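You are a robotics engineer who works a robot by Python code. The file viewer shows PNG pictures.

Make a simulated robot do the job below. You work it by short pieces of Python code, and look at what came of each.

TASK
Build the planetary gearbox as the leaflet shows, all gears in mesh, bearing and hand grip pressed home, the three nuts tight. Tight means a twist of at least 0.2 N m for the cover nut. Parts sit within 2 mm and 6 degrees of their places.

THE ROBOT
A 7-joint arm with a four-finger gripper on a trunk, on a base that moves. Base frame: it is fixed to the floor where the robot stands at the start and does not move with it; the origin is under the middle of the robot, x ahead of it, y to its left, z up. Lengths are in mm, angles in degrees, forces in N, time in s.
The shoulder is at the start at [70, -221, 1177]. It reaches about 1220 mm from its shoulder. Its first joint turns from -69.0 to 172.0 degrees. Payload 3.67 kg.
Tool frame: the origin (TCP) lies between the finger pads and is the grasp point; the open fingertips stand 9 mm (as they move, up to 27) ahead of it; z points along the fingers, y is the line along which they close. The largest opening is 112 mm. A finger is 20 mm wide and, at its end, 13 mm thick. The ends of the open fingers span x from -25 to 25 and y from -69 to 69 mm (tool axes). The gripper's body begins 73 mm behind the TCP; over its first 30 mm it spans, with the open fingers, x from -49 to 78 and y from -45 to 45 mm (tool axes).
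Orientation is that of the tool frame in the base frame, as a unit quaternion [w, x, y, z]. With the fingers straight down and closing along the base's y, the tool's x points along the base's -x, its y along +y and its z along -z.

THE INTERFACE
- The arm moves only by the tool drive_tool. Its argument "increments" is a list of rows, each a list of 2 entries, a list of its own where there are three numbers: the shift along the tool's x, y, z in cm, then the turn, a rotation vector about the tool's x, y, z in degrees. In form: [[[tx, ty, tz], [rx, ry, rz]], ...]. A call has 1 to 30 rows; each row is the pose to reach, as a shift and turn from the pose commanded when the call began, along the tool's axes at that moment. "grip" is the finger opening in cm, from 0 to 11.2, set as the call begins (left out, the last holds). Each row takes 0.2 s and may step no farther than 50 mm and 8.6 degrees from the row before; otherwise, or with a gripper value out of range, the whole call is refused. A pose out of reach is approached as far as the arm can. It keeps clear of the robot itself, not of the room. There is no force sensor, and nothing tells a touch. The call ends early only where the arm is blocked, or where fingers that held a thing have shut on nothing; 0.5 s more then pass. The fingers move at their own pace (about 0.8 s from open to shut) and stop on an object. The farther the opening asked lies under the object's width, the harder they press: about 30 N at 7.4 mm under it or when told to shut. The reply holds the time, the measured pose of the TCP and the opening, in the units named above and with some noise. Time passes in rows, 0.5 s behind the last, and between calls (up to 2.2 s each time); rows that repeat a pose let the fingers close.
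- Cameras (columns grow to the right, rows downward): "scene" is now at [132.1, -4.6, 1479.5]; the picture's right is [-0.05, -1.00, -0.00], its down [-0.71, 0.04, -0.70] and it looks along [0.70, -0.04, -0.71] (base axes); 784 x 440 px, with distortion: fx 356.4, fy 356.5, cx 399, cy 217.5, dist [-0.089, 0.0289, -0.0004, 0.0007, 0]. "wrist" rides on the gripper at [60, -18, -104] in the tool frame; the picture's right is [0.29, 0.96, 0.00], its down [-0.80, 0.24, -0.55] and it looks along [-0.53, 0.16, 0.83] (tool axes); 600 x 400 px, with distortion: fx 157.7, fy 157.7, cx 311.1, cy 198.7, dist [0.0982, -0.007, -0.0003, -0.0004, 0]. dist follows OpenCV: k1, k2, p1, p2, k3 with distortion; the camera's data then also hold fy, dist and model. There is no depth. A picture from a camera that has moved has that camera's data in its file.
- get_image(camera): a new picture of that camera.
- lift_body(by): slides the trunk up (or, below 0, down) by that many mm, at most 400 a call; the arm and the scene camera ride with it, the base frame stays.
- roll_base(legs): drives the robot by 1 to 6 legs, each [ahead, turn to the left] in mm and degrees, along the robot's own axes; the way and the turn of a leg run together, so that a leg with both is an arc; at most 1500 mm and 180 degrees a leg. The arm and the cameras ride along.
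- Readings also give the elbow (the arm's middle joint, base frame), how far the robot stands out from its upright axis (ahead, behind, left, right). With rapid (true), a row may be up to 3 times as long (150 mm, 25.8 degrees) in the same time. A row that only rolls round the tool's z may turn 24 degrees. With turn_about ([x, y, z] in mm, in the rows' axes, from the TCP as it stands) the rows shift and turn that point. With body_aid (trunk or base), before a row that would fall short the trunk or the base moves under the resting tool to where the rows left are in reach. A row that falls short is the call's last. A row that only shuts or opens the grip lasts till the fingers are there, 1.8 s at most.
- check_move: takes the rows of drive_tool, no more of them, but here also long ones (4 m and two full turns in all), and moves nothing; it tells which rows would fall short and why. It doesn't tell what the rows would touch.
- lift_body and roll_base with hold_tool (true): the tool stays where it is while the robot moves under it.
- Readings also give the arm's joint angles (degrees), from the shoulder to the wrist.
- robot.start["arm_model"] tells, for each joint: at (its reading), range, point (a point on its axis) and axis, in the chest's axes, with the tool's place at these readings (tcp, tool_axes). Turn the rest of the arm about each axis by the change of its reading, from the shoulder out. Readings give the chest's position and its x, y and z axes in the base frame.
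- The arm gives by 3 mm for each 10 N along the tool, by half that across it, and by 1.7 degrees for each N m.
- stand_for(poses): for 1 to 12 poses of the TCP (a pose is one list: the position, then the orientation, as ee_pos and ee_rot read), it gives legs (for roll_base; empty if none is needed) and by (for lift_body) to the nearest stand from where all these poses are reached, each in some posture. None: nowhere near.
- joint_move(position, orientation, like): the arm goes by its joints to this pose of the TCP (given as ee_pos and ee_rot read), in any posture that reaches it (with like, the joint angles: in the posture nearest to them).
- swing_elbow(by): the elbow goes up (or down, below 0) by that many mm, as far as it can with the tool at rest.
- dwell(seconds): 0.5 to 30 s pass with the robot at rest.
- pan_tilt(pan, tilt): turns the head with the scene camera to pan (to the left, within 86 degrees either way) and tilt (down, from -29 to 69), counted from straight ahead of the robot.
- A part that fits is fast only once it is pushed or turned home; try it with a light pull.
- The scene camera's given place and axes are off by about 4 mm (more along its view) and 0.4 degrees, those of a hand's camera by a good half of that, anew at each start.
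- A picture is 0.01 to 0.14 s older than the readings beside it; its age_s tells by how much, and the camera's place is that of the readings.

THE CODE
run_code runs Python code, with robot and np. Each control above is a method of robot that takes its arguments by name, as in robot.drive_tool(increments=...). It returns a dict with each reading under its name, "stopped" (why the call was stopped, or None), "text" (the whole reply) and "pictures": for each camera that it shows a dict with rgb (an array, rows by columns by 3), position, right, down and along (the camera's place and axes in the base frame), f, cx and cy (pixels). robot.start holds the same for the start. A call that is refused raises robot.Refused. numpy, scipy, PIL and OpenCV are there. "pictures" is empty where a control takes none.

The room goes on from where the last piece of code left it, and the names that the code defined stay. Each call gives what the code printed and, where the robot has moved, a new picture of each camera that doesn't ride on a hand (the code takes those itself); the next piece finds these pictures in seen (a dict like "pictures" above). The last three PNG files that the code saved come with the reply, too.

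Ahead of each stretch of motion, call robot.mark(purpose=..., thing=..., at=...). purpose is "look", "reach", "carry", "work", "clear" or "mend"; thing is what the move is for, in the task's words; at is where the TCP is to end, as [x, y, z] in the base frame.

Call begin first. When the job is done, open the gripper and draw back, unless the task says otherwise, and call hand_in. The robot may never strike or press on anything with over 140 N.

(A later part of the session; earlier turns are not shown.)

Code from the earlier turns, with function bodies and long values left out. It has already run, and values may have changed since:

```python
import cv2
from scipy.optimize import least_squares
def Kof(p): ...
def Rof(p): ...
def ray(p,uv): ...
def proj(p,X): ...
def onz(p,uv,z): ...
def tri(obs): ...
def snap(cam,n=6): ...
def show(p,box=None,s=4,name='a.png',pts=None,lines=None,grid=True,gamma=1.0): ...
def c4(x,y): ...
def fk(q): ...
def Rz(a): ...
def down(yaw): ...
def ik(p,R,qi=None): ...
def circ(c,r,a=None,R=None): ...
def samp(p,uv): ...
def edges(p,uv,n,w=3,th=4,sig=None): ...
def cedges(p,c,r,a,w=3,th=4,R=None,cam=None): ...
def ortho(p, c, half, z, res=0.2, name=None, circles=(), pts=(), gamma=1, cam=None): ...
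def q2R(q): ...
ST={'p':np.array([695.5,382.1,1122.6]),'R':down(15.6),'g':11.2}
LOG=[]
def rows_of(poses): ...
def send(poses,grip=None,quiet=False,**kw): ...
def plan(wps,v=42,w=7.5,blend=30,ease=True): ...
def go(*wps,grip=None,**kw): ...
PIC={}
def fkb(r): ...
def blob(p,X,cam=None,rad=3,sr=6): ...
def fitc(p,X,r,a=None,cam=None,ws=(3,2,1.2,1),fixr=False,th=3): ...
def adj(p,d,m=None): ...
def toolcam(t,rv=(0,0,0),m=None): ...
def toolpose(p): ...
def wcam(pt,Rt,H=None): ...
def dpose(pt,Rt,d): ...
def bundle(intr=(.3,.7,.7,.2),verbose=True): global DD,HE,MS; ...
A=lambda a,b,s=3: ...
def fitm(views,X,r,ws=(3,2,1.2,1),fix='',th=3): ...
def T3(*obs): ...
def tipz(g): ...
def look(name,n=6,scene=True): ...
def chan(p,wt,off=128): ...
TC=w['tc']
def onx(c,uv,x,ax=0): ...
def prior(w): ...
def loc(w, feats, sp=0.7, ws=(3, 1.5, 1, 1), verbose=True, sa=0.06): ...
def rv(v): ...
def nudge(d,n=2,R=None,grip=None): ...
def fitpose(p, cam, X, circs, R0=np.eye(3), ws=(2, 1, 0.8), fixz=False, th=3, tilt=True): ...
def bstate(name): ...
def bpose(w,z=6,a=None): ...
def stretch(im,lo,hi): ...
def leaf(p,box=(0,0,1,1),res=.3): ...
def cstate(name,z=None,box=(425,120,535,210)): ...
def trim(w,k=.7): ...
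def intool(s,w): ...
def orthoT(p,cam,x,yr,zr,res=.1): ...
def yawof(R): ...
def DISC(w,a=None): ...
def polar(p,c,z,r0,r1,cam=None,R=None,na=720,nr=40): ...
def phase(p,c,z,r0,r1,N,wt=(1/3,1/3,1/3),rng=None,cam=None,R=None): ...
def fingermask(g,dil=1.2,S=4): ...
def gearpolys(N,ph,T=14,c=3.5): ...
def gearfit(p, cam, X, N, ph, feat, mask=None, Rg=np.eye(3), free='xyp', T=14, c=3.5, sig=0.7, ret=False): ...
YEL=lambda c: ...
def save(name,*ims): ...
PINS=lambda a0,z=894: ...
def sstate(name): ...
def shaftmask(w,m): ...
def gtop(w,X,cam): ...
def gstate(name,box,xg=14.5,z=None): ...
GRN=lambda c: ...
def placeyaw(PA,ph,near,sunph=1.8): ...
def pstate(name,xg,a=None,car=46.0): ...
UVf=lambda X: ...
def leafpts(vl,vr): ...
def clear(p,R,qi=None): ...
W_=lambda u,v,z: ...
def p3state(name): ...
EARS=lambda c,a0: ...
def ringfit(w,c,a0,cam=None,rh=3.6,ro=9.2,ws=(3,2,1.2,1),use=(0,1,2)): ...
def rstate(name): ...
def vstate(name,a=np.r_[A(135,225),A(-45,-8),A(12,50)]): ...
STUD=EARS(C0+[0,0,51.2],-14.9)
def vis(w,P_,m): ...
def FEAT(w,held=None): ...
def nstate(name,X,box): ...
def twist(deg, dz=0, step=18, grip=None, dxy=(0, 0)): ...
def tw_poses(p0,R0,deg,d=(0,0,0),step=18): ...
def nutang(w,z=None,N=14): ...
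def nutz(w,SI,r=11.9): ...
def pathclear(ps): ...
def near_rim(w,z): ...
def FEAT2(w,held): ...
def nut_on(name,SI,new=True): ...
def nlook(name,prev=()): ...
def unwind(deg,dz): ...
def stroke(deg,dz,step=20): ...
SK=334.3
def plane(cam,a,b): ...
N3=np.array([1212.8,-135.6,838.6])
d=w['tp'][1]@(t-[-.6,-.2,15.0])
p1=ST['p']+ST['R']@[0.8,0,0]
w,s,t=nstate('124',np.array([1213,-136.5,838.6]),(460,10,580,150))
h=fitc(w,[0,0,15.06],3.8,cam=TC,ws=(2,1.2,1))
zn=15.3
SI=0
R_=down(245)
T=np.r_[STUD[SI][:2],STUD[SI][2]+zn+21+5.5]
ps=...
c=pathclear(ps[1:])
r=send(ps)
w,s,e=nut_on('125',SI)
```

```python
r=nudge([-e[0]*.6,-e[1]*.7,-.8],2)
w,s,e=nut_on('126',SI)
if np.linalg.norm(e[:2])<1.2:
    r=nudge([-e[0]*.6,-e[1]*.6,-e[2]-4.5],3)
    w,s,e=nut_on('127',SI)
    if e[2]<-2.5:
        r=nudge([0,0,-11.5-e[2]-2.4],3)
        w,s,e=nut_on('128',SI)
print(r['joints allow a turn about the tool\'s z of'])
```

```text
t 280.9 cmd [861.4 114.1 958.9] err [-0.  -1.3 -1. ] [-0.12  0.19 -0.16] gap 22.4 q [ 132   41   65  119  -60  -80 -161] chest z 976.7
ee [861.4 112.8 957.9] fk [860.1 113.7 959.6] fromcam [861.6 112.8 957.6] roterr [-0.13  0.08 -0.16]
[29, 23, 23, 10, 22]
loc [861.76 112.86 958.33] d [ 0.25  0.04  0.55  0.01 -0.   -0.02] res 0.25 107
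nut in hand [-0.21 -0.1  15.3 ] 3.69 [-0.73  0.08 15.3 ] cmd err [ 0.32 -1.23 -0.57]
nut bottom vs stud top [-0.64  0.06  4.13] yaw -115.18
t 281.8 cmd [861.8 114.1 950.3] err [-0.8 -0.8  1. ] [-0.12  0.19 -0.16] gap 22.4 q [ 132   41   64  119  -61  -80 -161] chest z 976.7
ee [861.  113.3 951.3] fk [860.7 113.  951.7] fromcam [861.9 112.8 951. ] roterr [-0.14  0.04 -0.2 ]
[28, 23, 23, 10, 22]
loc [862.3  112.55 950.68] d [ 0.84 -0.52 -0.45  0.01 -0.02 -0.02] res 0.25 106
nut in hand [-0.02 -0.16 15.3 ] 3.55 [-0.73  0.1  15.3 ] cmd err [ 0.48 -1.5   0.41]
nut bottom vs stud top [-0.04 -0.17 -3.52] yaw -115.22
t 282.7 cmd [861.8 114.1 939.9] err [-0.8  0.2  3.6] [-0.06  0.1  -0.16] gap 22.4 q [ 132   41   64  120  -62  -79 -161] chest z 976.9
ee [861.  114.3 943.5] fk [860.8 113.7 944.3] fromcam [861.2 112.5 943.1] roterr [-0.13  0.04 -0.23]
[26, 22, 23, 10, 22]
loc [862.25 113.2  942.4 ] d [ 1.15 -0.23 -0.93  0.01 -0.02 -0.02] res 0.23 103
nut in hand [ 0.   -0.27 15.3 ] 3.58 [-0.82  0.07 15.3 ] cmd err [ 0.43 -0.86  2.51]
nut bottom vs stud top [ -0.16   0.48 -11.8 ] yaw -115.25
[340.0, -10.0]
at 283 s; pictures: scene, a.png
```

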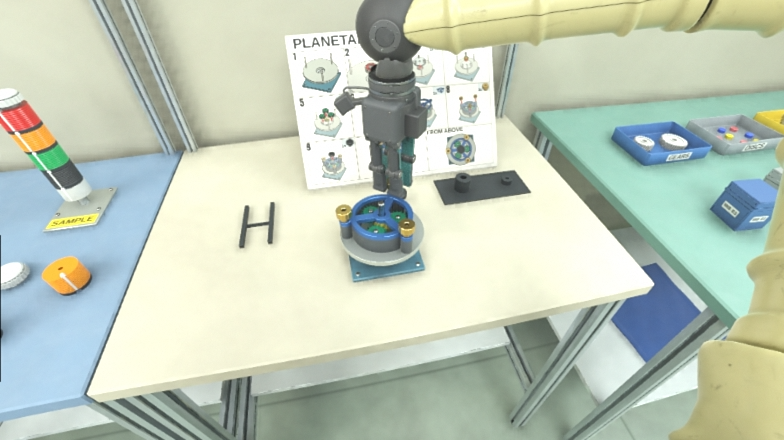

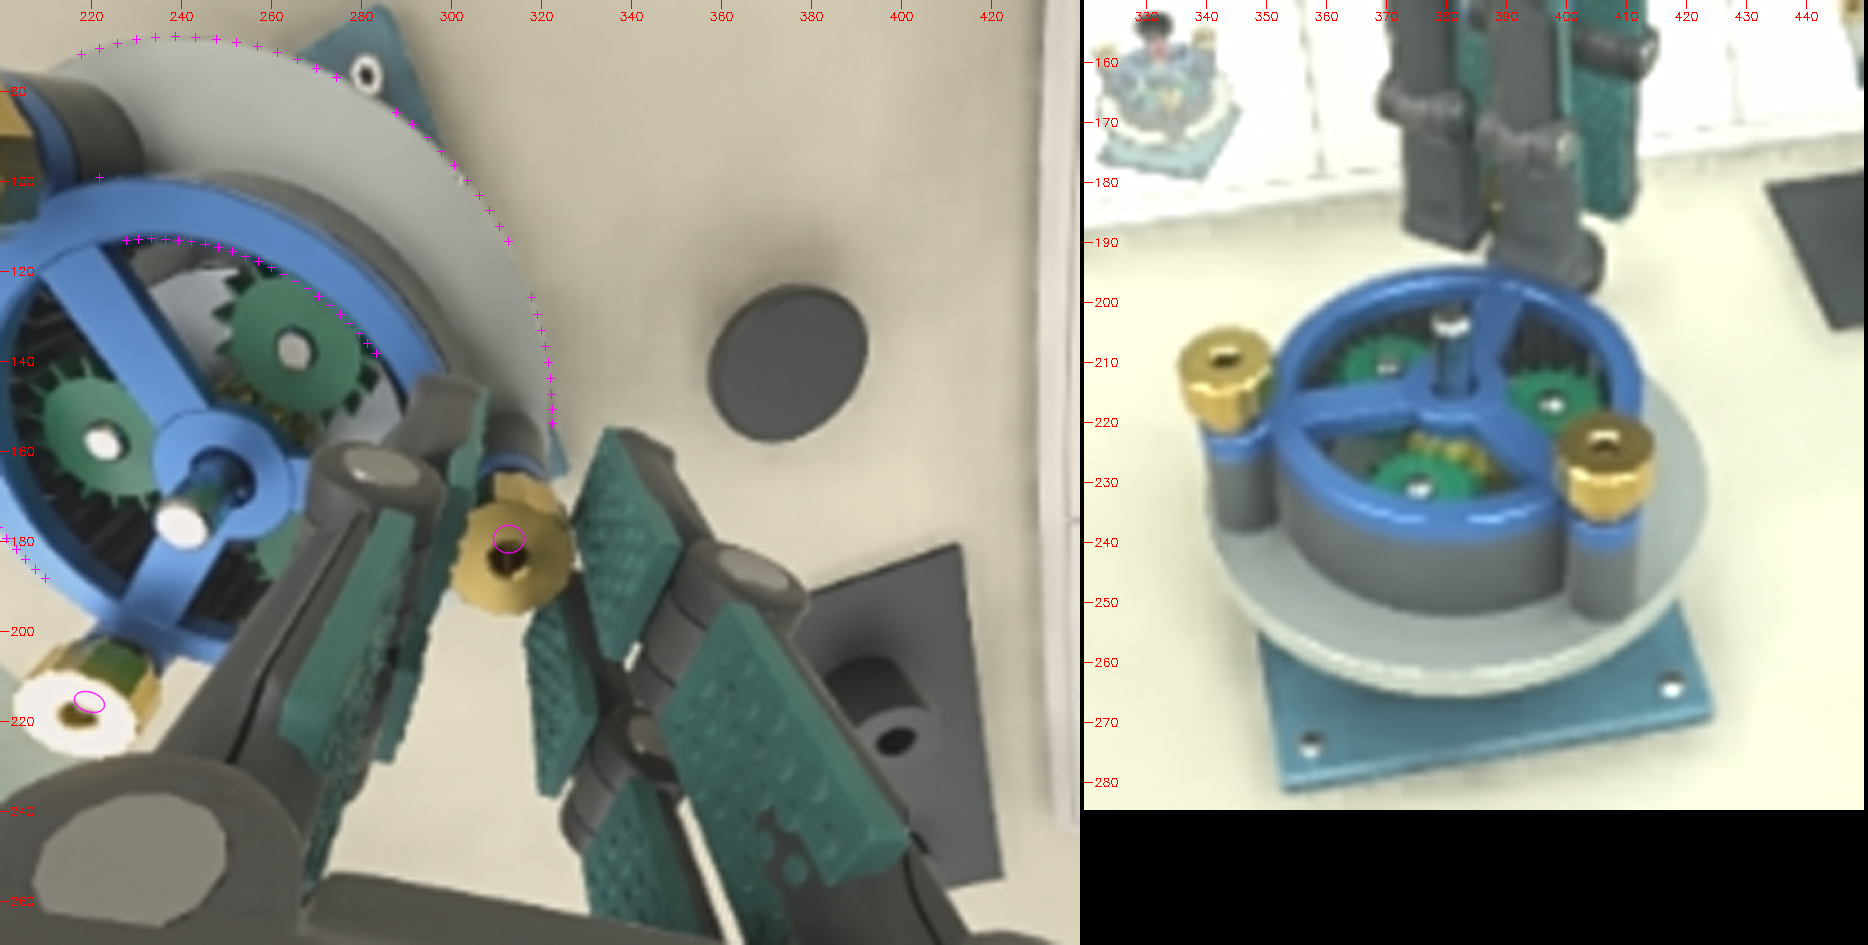

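```python
robot.mark(purpose='work',thing='cover nut',at=[862.4,112.7,939])
r=twist(SK,dz=-.5,step=20,dxy=(.7,-1.3));print(r['joints allow a turn about the tool\'s z of'],r['elbow'])
w,s=nlook('129',['128'])
assert LOG[-1][4][2]<.6
r=unwind(SK,1.8)
w,s=nlook('130',['128','129']);z1=nutz(w,SI);print(z1)
assert z1[0]<930
k=131
for i in range(2):
    r=stroke(SK,-1.7)
    w,s=nlook(str(k),[]);k+=1
    assert LOG[-1][4][2]<.6
    r=unwind(SK,0.8)
    w,s=nlook(str(k),['130',str(k-1)]);print(nutz(w,SI));k+=1
save('a.png',show(w,(200,60,440,270),4.5,None),show(s,(320,150,450,285),6,None))
```

```text
t 286.7 cmd [862.5 112.8 939.4] err [-0.6 -0.1  2.9] [ 0.32  0.16 -0.21] gap 22.4 q [167 -10   6 120  12 -47 105] chest z 978.4
[10.0, -350.0] [506.6, 0.9, 1462.4]
ee [861.9 112.7 942.3] fk [860.8 112.3 943.4] fromcam [860.4 113.5 941. ] roterr [ 0.34  0.08 -0.22]
loc [861.64 112.2  941.31] d [ 0.51 -0.89 -0.35  0.03 -0.04  0.04] res 0.29 132
cmd err [-0.88 -0.55  1.92]
t 291.1 cmd [862.5 112.8 941.2] err [-0.4 -1.6  1.5] [-0.29 -0.18 -0.07] gap 33.5 q [ 131   42   65  120  -63  -80 -160] chest z 978.3
ee [862.1 111.2 942.7] fk [863.2 110.6 943.2] fromcam [862.2 111.3 941.2] roterr [-0.22 -0.18 -0.19]
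loc [863.31 110.9  941.23] d [ 1.14 -0.34 -0.73  0.01 -0.02 -0.02] res 0.24 104
cmd err [ 0.79 -1.86  0.04]
(np.float64(925.23), array([ 0.  , 12.06, -0.2 ,  0.14]))
t 295.8 cmd [862.5 112.8 939.5] err [-1.8 -0.7  2.8] [ 0.49  0.17 -0.21] gap 22.0 q [167  -9   7 120  11 -46 106] chest z 976.5
ee [860.7 112.1 942.3] fk [860.5 113.4 941.2] fromcam [861.8 113.  940.9] roterr [ 0.54  0.16 -0.1 ]
loc [861.78 112.74 940.43] d [ 0.51  0.21 -1.16  0.   -0.05 -0.01] res 0.27 132
cmd err [-0.75 -0.01  0.94]
t 300.0 cmd [862.5 112.8 940.3] err [ 1.1 -1.   1.3] [-0.35 -0.09 -0.16] gap 33.1 q [ 131   42   65  120  -62  -80 -161] chest z 975.6
ee [863.6 111.8 941.6] fk [862.4 111.4 939.8] fromcam [863.1 111.8 938.9] roterr [-0.3  -0.13 -0.17]
loc [864.25 112.44 939.88] d [ 0.91  0.62 -0.37 -0.01 -0.01 -0.04] res 0.27 105
cmd err [ 1.73 -0.32 -0.4 ]
(np.float64(923.45), array([ 0.  , 12.19,  0.26, -0.03]))
t 304.4 cmd [862.5 112.8 938.6] err [-1.   0.1  0.4] [0.08 0.24 0.11] gap 21.9 q [166  -8   8 120   9 -46 108] chest z 976.9
ee [861.5 112.9 939. ] fk [860.8 112.2 938.8] fromcam [861.3 113.  937.7] roterr [0.07 0.31 0.06]
loc [861.76 112.73 938.23] d [ 0.34 -0.2  -0.14  0.03 -0.04  0.02] res 0.28 129
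cmd err [-0.76 -0.02 -0.36]
t 308.7 cmd [862.5 112.8 939.4] err [-0.4 -0.3  0.5] [-0.25 -0.03  0.25] gap 32.8 q [ 130   42   66  120  -63  -80 -160] chest z 977.7
ee [862.1 112.5 939.9] fk [862.4 111.7 941.4] fromcam [862.  113.1 940. ] roterr [-0.18 -0.13  0.12]
loc [863.43 112.08 939.58] d [ 1.39 -0.71 -0.35  0.01 -0.02 -0.01] res 0.24 103
cmd err [ 0.91 -0.67  0.2 ]
(np.float64(923.61), array([ 0.  , 12.07,  0.25,  0.24]))
at 309 s; pictures: scene, b.png, a.png
```

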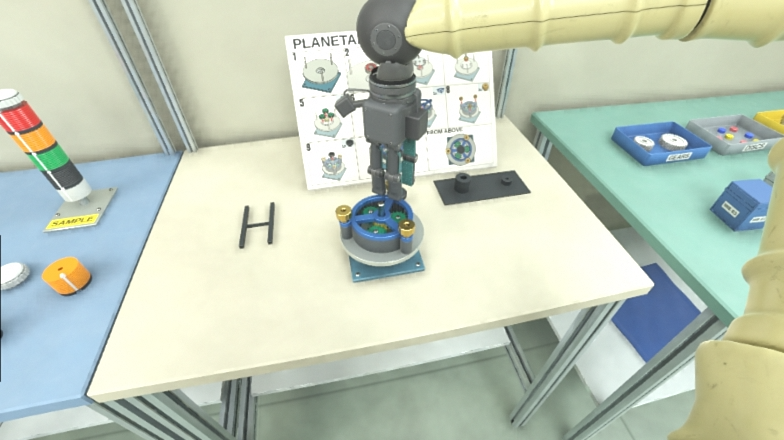

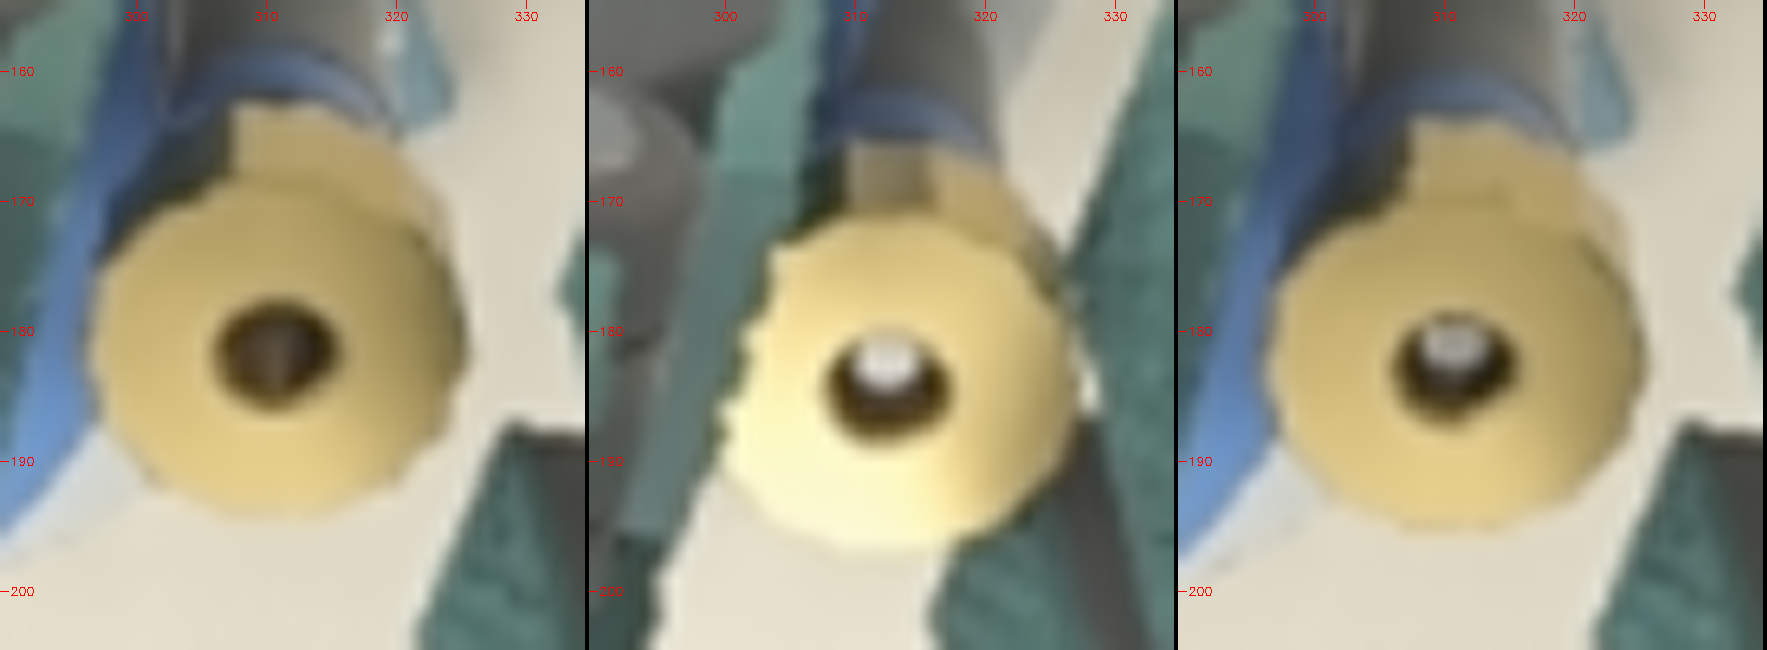

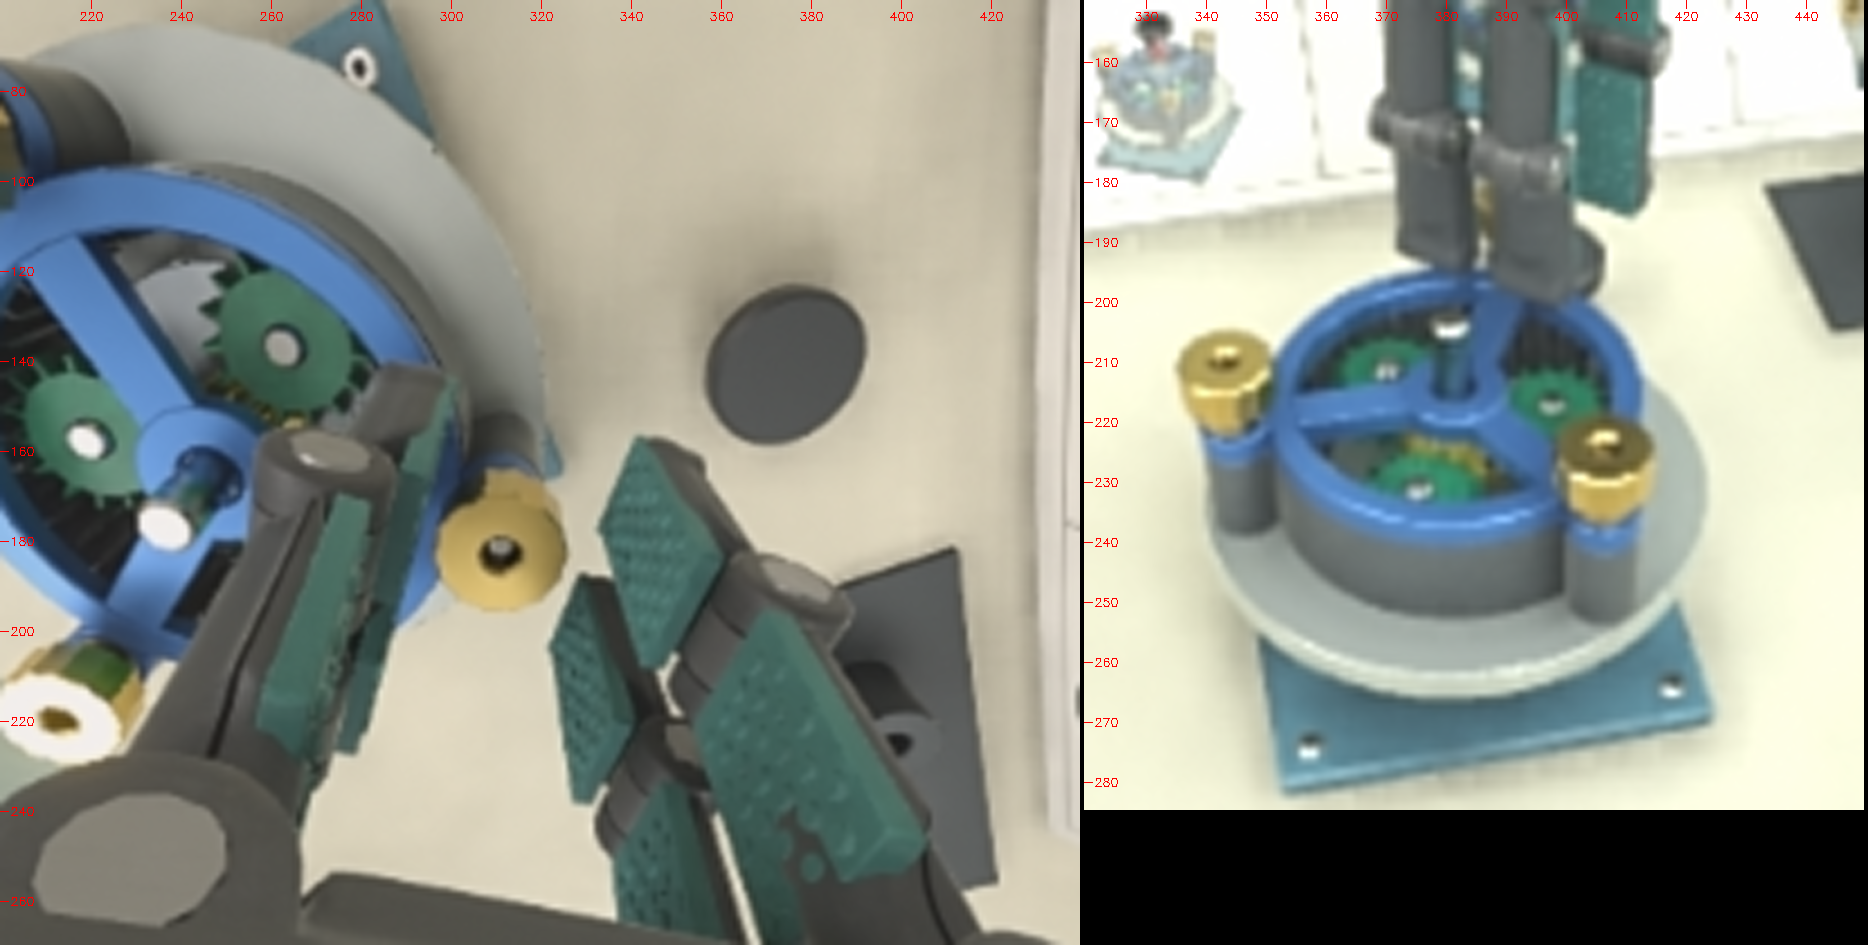

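```python
r=stroke(SK,-1.3)
w,s=nlook('135',['133','134'])
if LOG[-1][4][2]<.45:
    r=unwind(231.4,0.5)
    w,s=nlook('136',['135'])
    r=stroke(141,-.5,16)
    w,s=nlook('137',['135','136'])
print(r['joints allow a turn about the tool\'s z of'])
```

```text
t 313.1 cmd [862.5 112.8 938.1] err [-1.6  0.1  0.1] [ 0.4   0.25 -0.3 ] gap 22.5 q [166  -8   8 120   8 -46 109] chest z 977.9
ee [860.9 112.9 938.2] fk [861.4 112.6 940.1] fromcam [859.8 113.  938.1] roterr [ 0.3   0.27 -0.28]
loc [861.46 112.16 937.89] d [ 1.13 -0.78 -0.26  0.03 -0.05  0.04] res 0.3 134
cmd err [-1.06 -0.59 -0.2 ]
t 316.3 cmd [862.5 112.8 938.6] err [-0.4  0.3  0.5] [-0.33 -0.25  0.09] gap 33.8 q [142  36  50 120 -55 -70 -64] chest z 977.9
ee [862.1 113.1 939.1] fk [862.4 111.4 939.7] fromcam [864.  112.3 938.5] roterr [-0.27 -0.2   0.06]
t 319.1 cmd [862.5 112.8 938.1] err [-1.6 -0.2 -0.6] [0.23 0.23 0.73] gap 21.8 q [160  14  24 120 -26 -50  50] chest z 976.7
ee [860.9 112.6 937.5] fk [862.1 112.5 938. ] fromcam [861.7 113.3 937.2] roterr [0.32 0.2  0.7 ]
loc [860.81 111.03 936.73] d [-0.5  -1.9  -0.62 -0.03 -0.03  0.04] res 0.12 109
cmd err [-1.71 -1.72 -1.35]
[110.0, -260.0]
at 319 s; pictures: scene, b.png
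```

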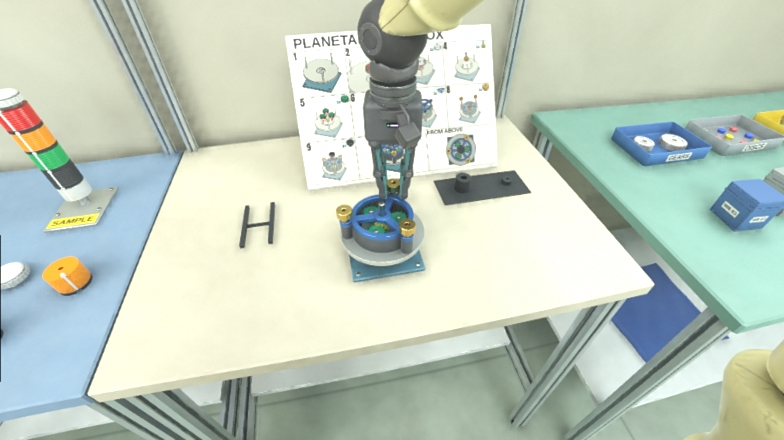

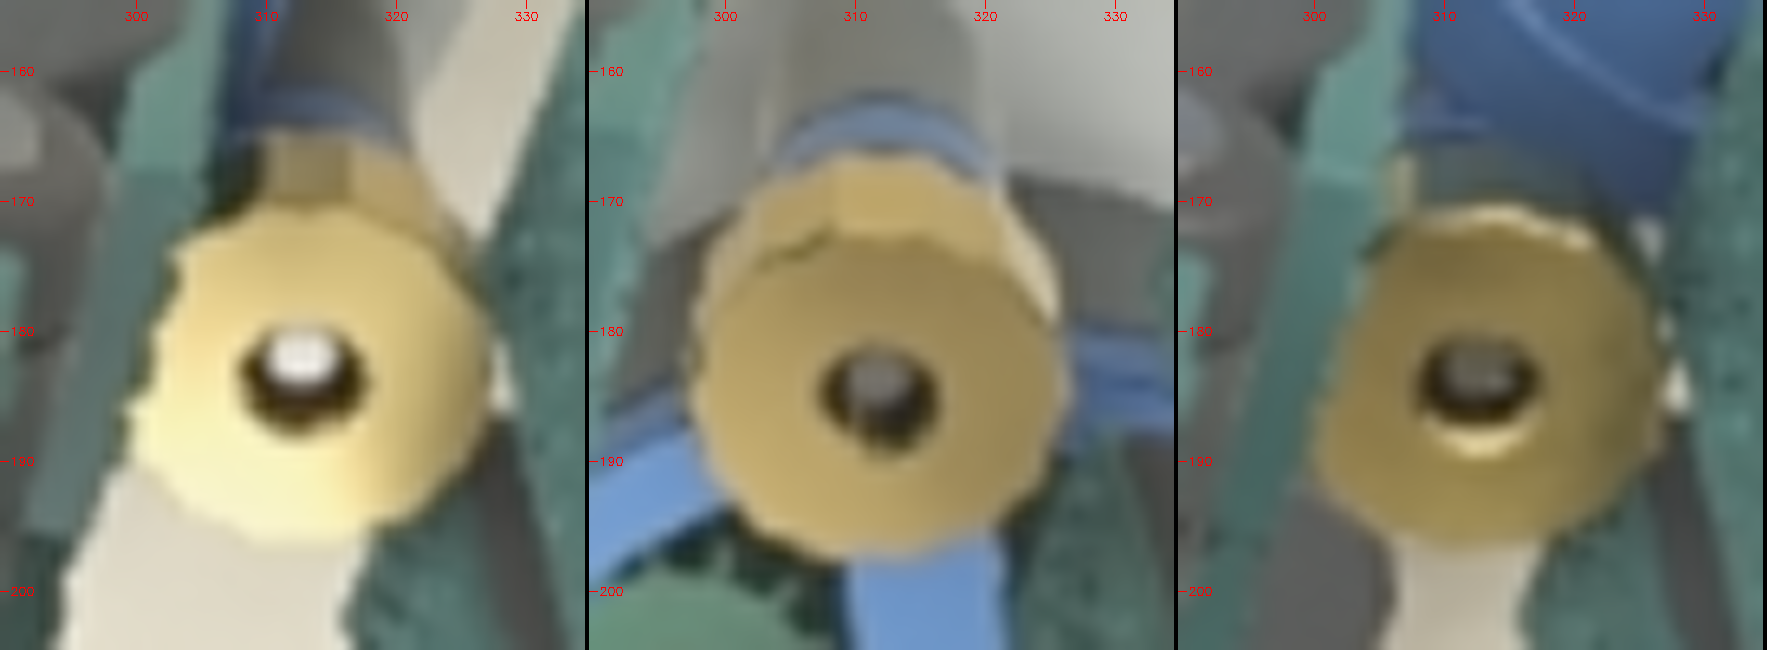

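```python
r=twist(20,step=7)
w,s=nlook('138',['136','137'])
save('a.png',show(w,None,3,None))
```

```text
t 320.2 cmd [862.5 112.8 938.1] err [-1.7 -0.2 -0.6] [0.24 0.08 1.18] gap 21.8 q [162  10  20 120 -20 -48  64] chest z 976.5
ee [860.8 112.6 937.5] fk [861.9 112.  937.9] fromcam [862.1 113.8 937.6] roterr [0.2  0.07 1.21]
loc [861.33 112.33 936.88] d [-0.12 -0.86 -0.68 -0.04  0.01 -0.02] res 0.23 98
cmd err [-1.2  -0.42 -1.21]
at 320 s; pictures: scene, b.png, a.png
```

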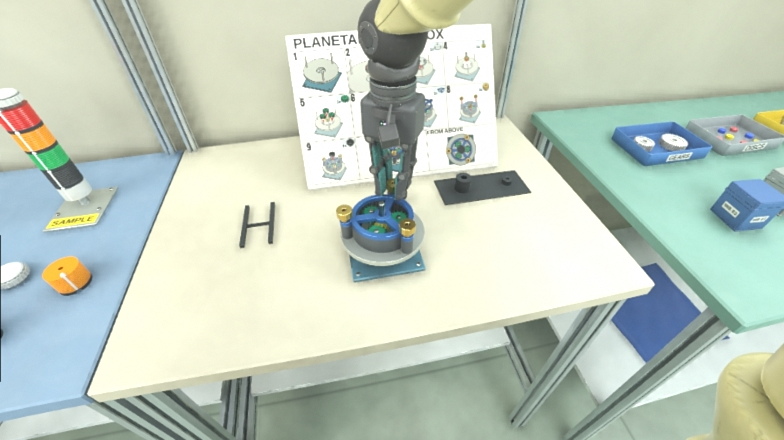

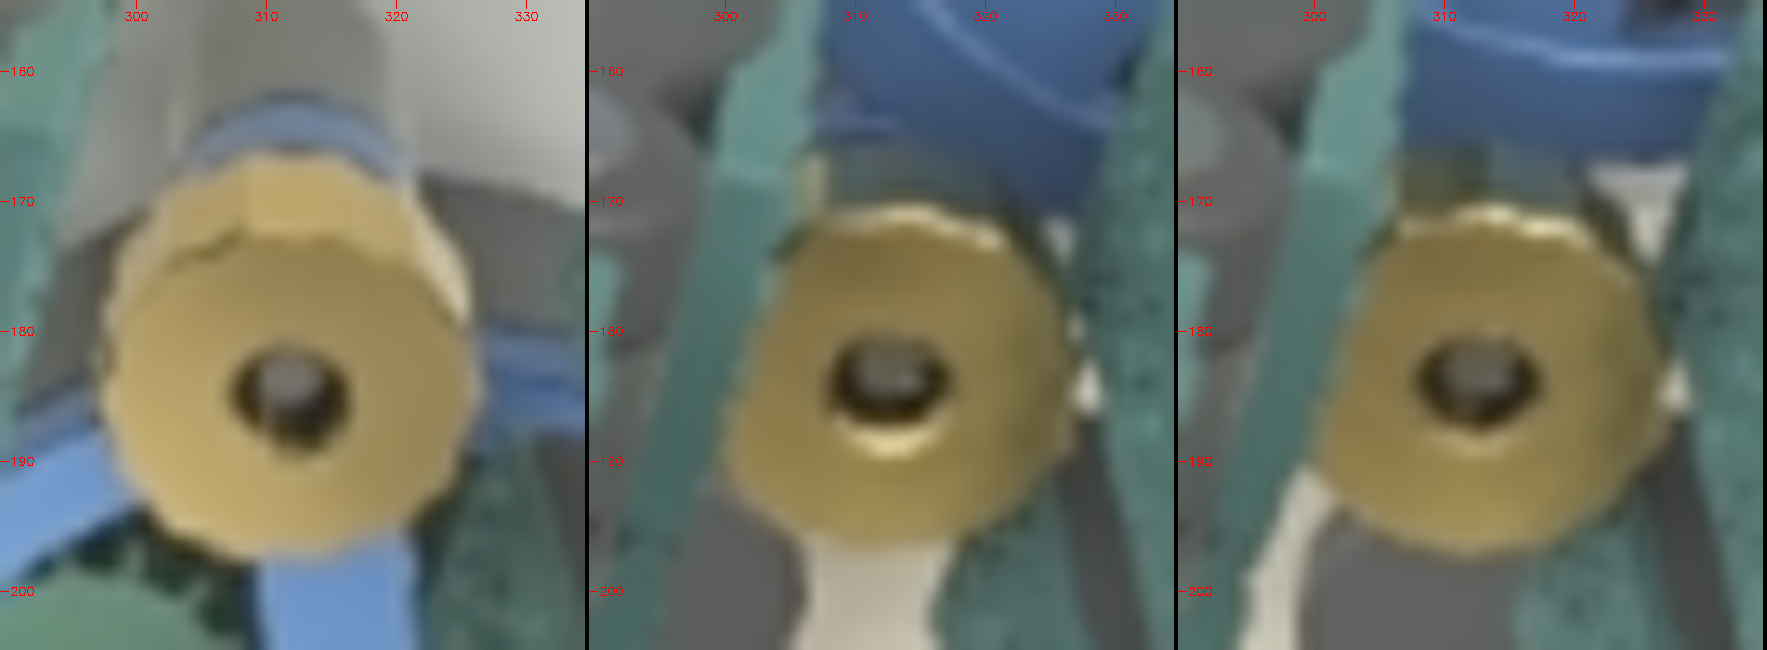

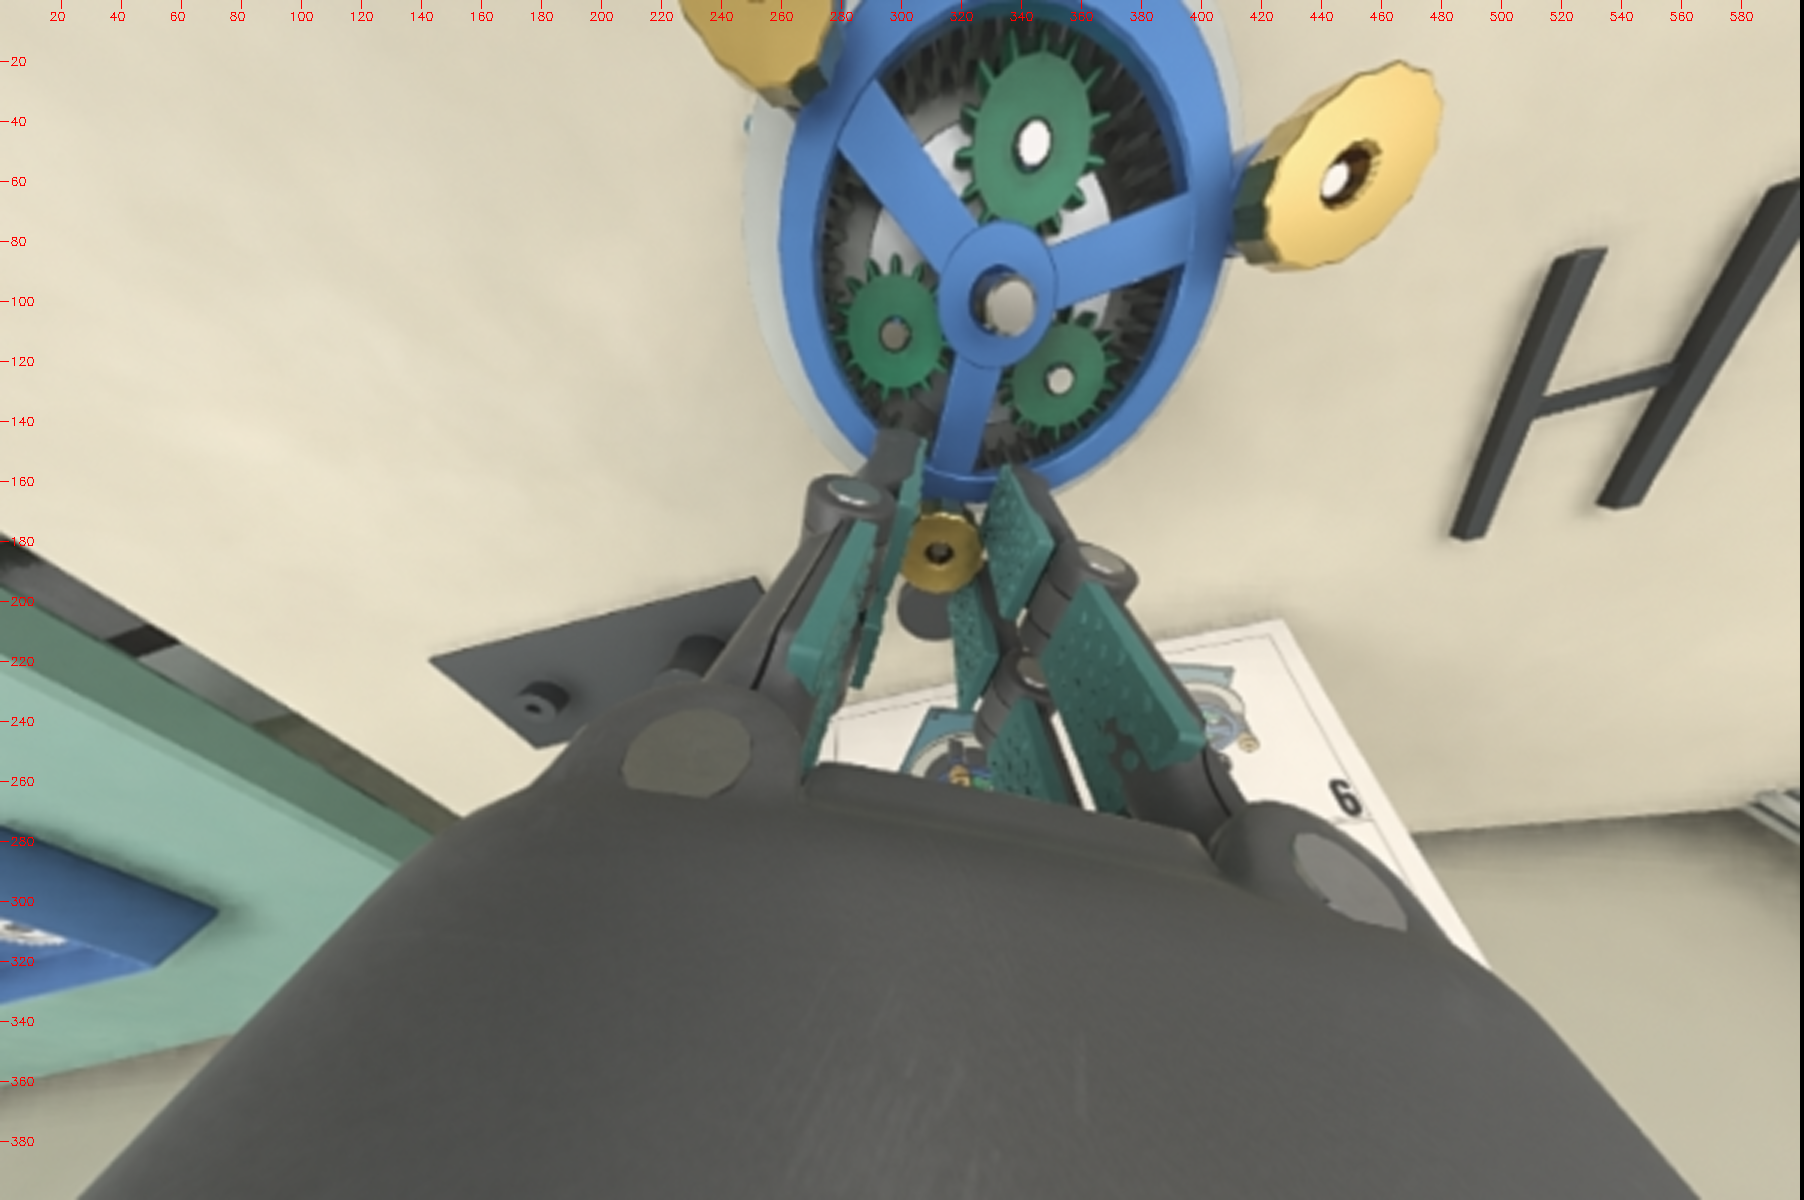

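```python
DONE=[2,1,0]
G=np.array([936,112,845.])
ims=[];keys=[]
for k,w in PIC.items():
    if k[0]!='w' or 'cam' not in w or 'r' not in w: continue
    uv=proj(w['cam'],circ(G,20));
    if ((G-w['cam']['position'])@w['cam']['along'])<20 or uv.min()<3 or uv[:,0].max()>597 or uv[:,1].max()>245: continue
    m=fingermask(w['r']['finger_gap'],dil=1)>0;ui=np.round(uv).astype(int)
    if m[ui[:,1],ui[:,0]].any(): continue
    d=w['cam']['position']-G;keys.append((k,round(np.degrees(np.arctan2(d[2],np.hypot(*d[:2])))),round(np.degrees(np.arctan2(d[1],d[0]))),round(np.ptp(uv[:,0]))))
print(keys)
def crop(k,X=G,rr=26,S=460,**kw):
    w=PIC[k];uv=proj(w['cam'],np.vstack([circ(X,rr),circ(X-[0,0,27],rr)]));c=(uv.min(0)+uv.max(0))/2;h=int(np.ptp(uv,axis=0).max()/2)+1
    return show(w,(int(c[0])-h,int(c[1])-h,int(c[0])+h,int(c[1])+h),S/(2*h),None,gamma=.6,**kw)
sel=[k[0] for k in sorted(keys,key=lambda x:x[1])]
sel=sel[:6]+sel[6::max(1,(len(sel)-6)//6)][:6];print(sel)
save('a.png',*[crop(k) for k in sel[:4]]);save('b.png',*[crop(k) for k in sel[4:8]]);save('c.png',*[crop(k) for k in sel[8:12]])
```

```text
Traceback (most recent call last):
  File "code139", line 8, in <module>
    m=fingermask(w['r']['finger_gap'],dil=1)>0;ui=np.round(uv).astype(int)
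                 ~~~~~~^^^^^^^^^^^^^^
KeyError: 'finger_gap'
at 320 s; pictures: none, as the robot has not moved
```

```python
keys=[]
for k,w in PIC.items():
    if k[0]!='w' or 'cam' not in w or 'finger_gap' not in w.get('r',{}): continue
    uv=proj(w['cam'],circ(G,20));
    if ((G-w['cam']['position'])@w['cam']['along'])<20 or uv.min()<3 or uv[:,0].max()>597 or uv[:,1].max()>245: continue
    m=fingermask(w['r']['finger_gap'],dil=1)>0;ui=np.round(uv).astype(int)
    if m[ui[:,1],ui[:,0]].any(): continue
    d=w['cam']['position']-G;keys.append((k,round(np.degrees(np.arctan2(d[2],np.hypot(*d[:2])))),round(np.degrees(np.arctan2(d[1],d[0]))),round(np.ptp(uv[:,0]))))
print(keys)
def crop(k,X=G,rr=26,S=460,**kw):
    w=PIC[k];uv=proj(w['cam'],np.vstack([circ(X,rr),circ(X-[0,0,27],rr)]));c=(uv.min(0)+uv.max(0))/2;h=int(np.ptp(uv,axis=0).max()/2)+1
    return show(w,(int(c[0])-h,int(c[1])-h,int(c[0])+h,int(c[1])+h),S/(2*h),None,gamma=.6,**kw)
sel=[k[0] for k in sorted(keys,key=lambda x:x[1])]
sel=[sel[int(i)] for i in np.linspace(0,len(sel)-1,12)];print(sel)
save('a.png',*[crop(k) for k in sel[:4]]);save('b.png',*[crop(k) for k in sel[4:8]]);save('c.png',*[crop(k) for k in sel[8:12]])
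```

```text
[('w3', 54, -177, 23), ('w18', 47, -94, 45), ('w19', 43, -94, 55), ('w20', 43, -94, 54), ('w21', 61, -106, 29), ('w31', 28, -83, 55), ('w32', 28, -83, 54), ('w33', 32, -83, 46), ('w60', 46, 180, 20), ('w63', 48, 178, 24), ('w64', 48, 177, 24), ('w65', 47, 177, 24), ('w70', 49, 177, 24), ('w71', 46, 177, 25), ('w72', 45, 177, 25), ('w73', 43, 178, 27), ('w74', 50, 177, 22), ('w77', 52, 168, 49), ('w78', 52, 168, 49), ('w79', 51, 168, 52), ('w80', 50, 167, 55), ('w81', 50, 167, 55), ('w82', 45, -154, 34), ('w85', 48, 168, 48), ('w88', 47, 169, 45), ('w92', 44, 171, 35), ('w96', 45, 169, 43), ('w98', 49, -150, 58), ('w106', 49, 136, 31), ('w107', 48, 136, 31), ('w108', 47, 135, 33), ('w109', 46, 136, 34), ('w111', 46, 136, 33), ('w113', 46, 136, 33), ('w115', 45, 135, 34), ('w125', 68, 137, 33), ('w126', 67, 136, 33), ('w127', 66, 136, 34), ('w128', 65, 136, 35), ('w130', 66, 137, 36), ('w132', 65, 136, 36), ('w134', 65, 136, 36), ('w136', 83, -126, 42)]
['w31', 'w19', 'w72', 'w60', 'w113', 'w108', 'w85', 'w106', 'w79', 'w21', 'w127', 'w136']
at 320 s; pictures: a.png, b.png, c.png
```

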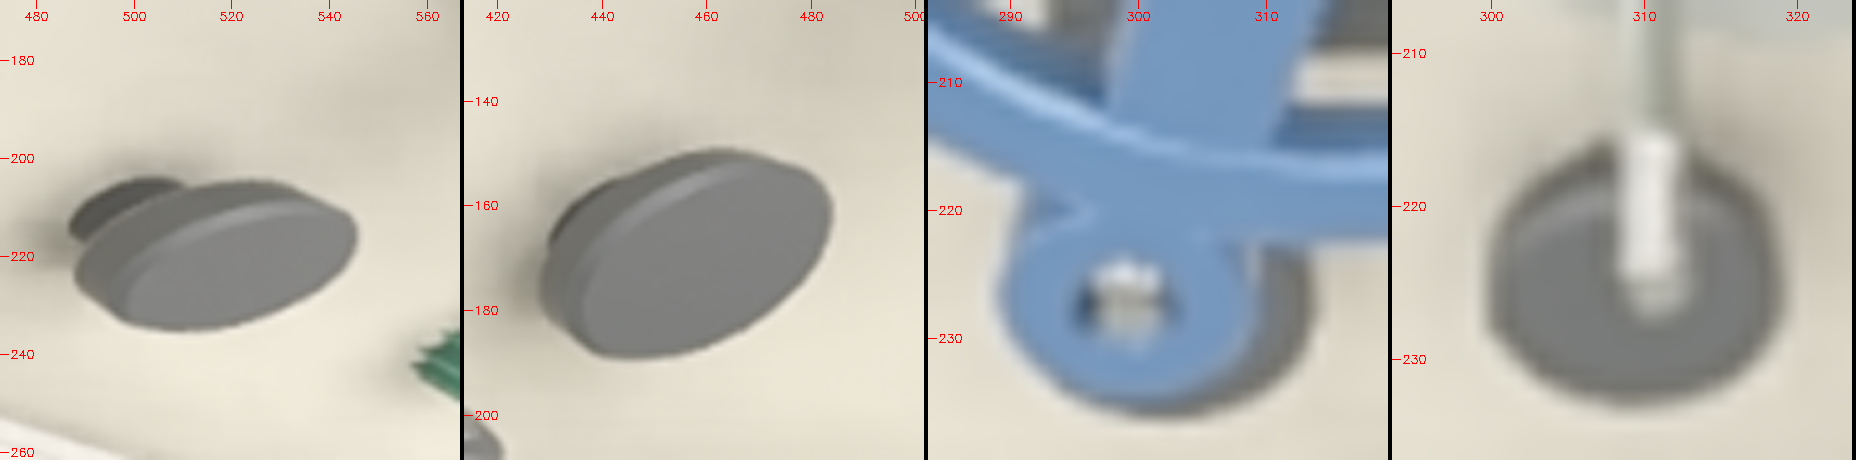

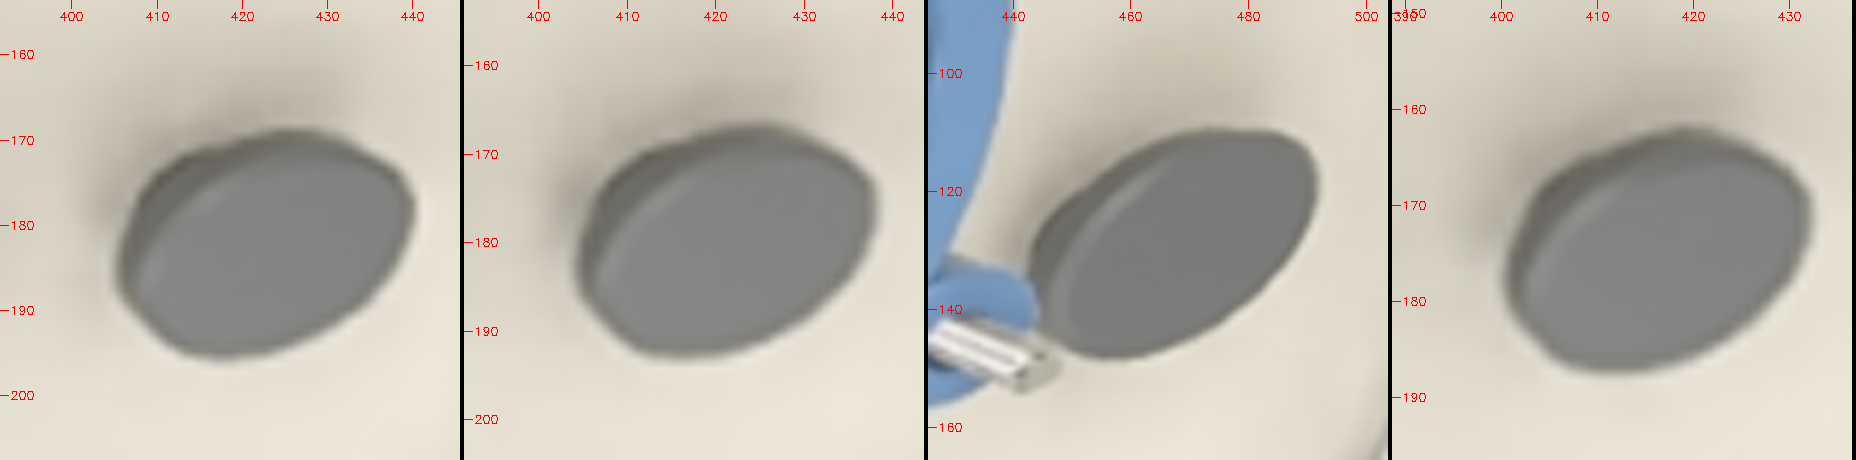

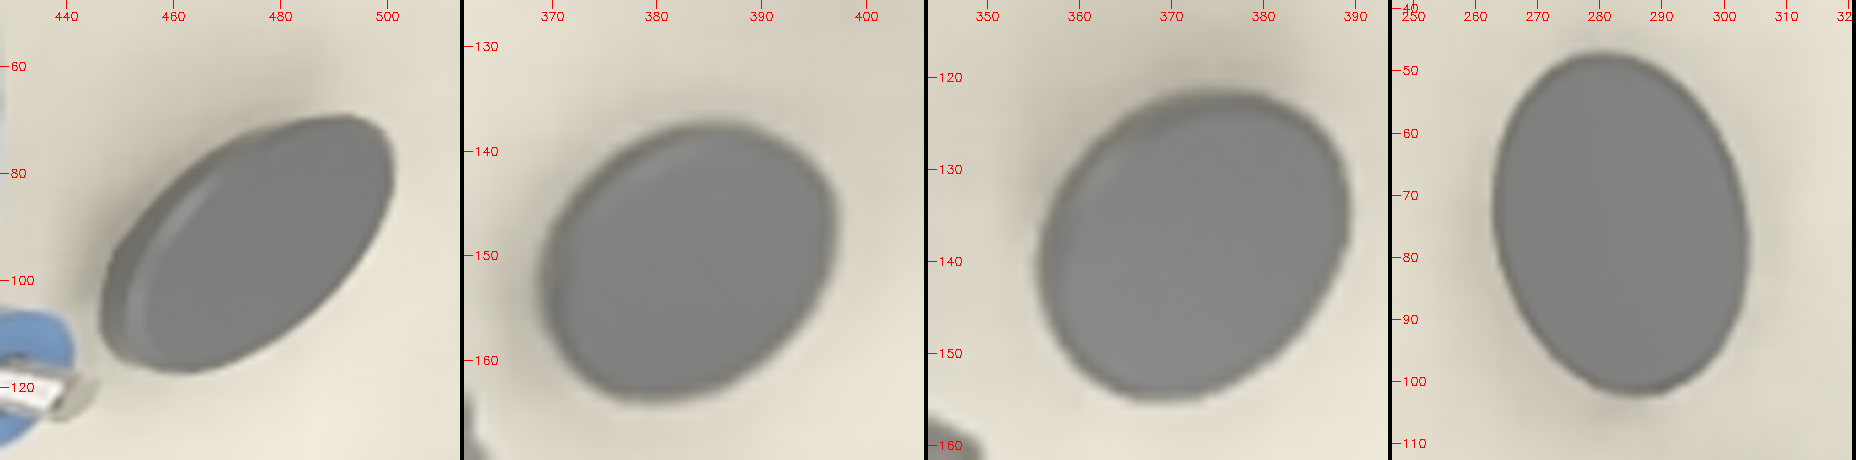

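```python
def sil(k,X=G,rr=27,cam=None,thr=.5):
    w=PIC[k];cam=cam or w['cam'];uv=proj(cam,np.vstack([circ(X+[0,0,3],rr),circ(X-[0,0,30],rr*.7)]));x0,y0=np.maximum(uv.min(0).astype(int)-2,0);x1,y1=uv.max(0).astype(int)+3
    g=w['rgb'][y0:y1,x0:x1].astype(np.float32).mean(2);g=cv2.resize(g,None,fx=8,fy=8,interpolation=cv2.INTER_CUBIC)
    c=((proj(cam,X[None])[0]-[x0,y0]+.5)*8).astype(int);dk=g[c[1],c[0]];bg=np.percentile(g,75)
    cs,_=cv2.findContours((g<dk+(bg*.93-dk)*thr).astype(np.uint8),cv2.RETR_EXTERNAL,cv2.CHAIN_APPROX_NONE)
    cs=[q for q in cs if cv2.pointPolygonTest(q,(float(c[0]),float(c[1])),False)>0][0][:,0]
    return (cs[::len(cs)//70]+.5)/8-.5+[x0,y0]
def sdist(cam,pts,circs):
    P=proj(cam,np.vstack([circ(c,r) for c,r in circs])).astype(np.float32);h=cv2.convexHull(P*50)
    return np.array([-cv2.pointPolygonTest(h,(float(x*50),float(y*50)),True)/50 for x,y in pts])
KS=['w31','w32','w33','w18','w19','w20','w21','w127','w134','w136','w106','w113','w98'];SL={k:sil(k) for k in KS}
def gm(v,off=(0,0,0)):
    x,y,zt,R,ch,zb,rh=v[:7];o=np.array(off)
    return [(o+[x,y,zt],R-ch),(o+[x,y,zt-ch],R),(o+[x,y,zb],R)],[(o+[x,y,zb],rh),(o+[x,y,817.6],rh)]
def f(v):
    out=[]
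    for i,k in enumerate(KS):
        a,b=gm(v,v[7+3*i:10+3*i]);out.append(np.minimum(sdist(PIC[k]['cam'],SL[k],a),sdist(PIC[k]['cam'],SL[k],b))/.6)
    return np.r_[np.concatenate(out),v[7:]/.7]
v0=np.r_[936,112,845,17.5,1.5,835,10,np.zeros(3*len(KS))]
S_=least_squares(lambda d:f(v0+d-10),np.full(len(v0),10.),diff_step=3e-3,loss='soft_l1',max_nfev=25);GV=v0+S_.x-10
print(np.round(GV[:7],2),np.median(np.abs(S_.fun))*.6);print(np.round(GV[7:].reshape(-1,3),1))
save('a.png',*[crop(k,lines=[proj(PIC[k]['cam'],circ(c,r)) for c,r in sum(gm(GV,GV[7+3*KS.index(k):10+3*KS.index(k)]),[])]) for k in('w31','w19','w113','w136')])
s=PIC['s124'];save('b.png',show(s,(310,132,360,185),16,None),show(s,(368,128,418,181),16,None))
```

```text
[939.53 112.32 840.19  19.94   1.4  829.67  14.99] 0.2201339351910984
[[ 0.2  0.2  0.3]
 [-0.9  0.9  1.3]
 [-0.1  2.6  1.1]
 [-0.1 -0.1  1.5]
 [-0.7 -0.2  1.2]
 [-0.4 -0.1  2.5]
 [-0.2 -0.2 -0.8]
 [ 0.3 -0.9 -0.1]
 [ 0.5 -1.3 -0.2]
 [ 0.1  0.5  0.2]
 [ 0.3 -0.1  0.5]
 [-0.1  0.7  0.2]
 [ 1.  -0.6 -1.4]]
at 320 s; pictures: a.png, b.png
```

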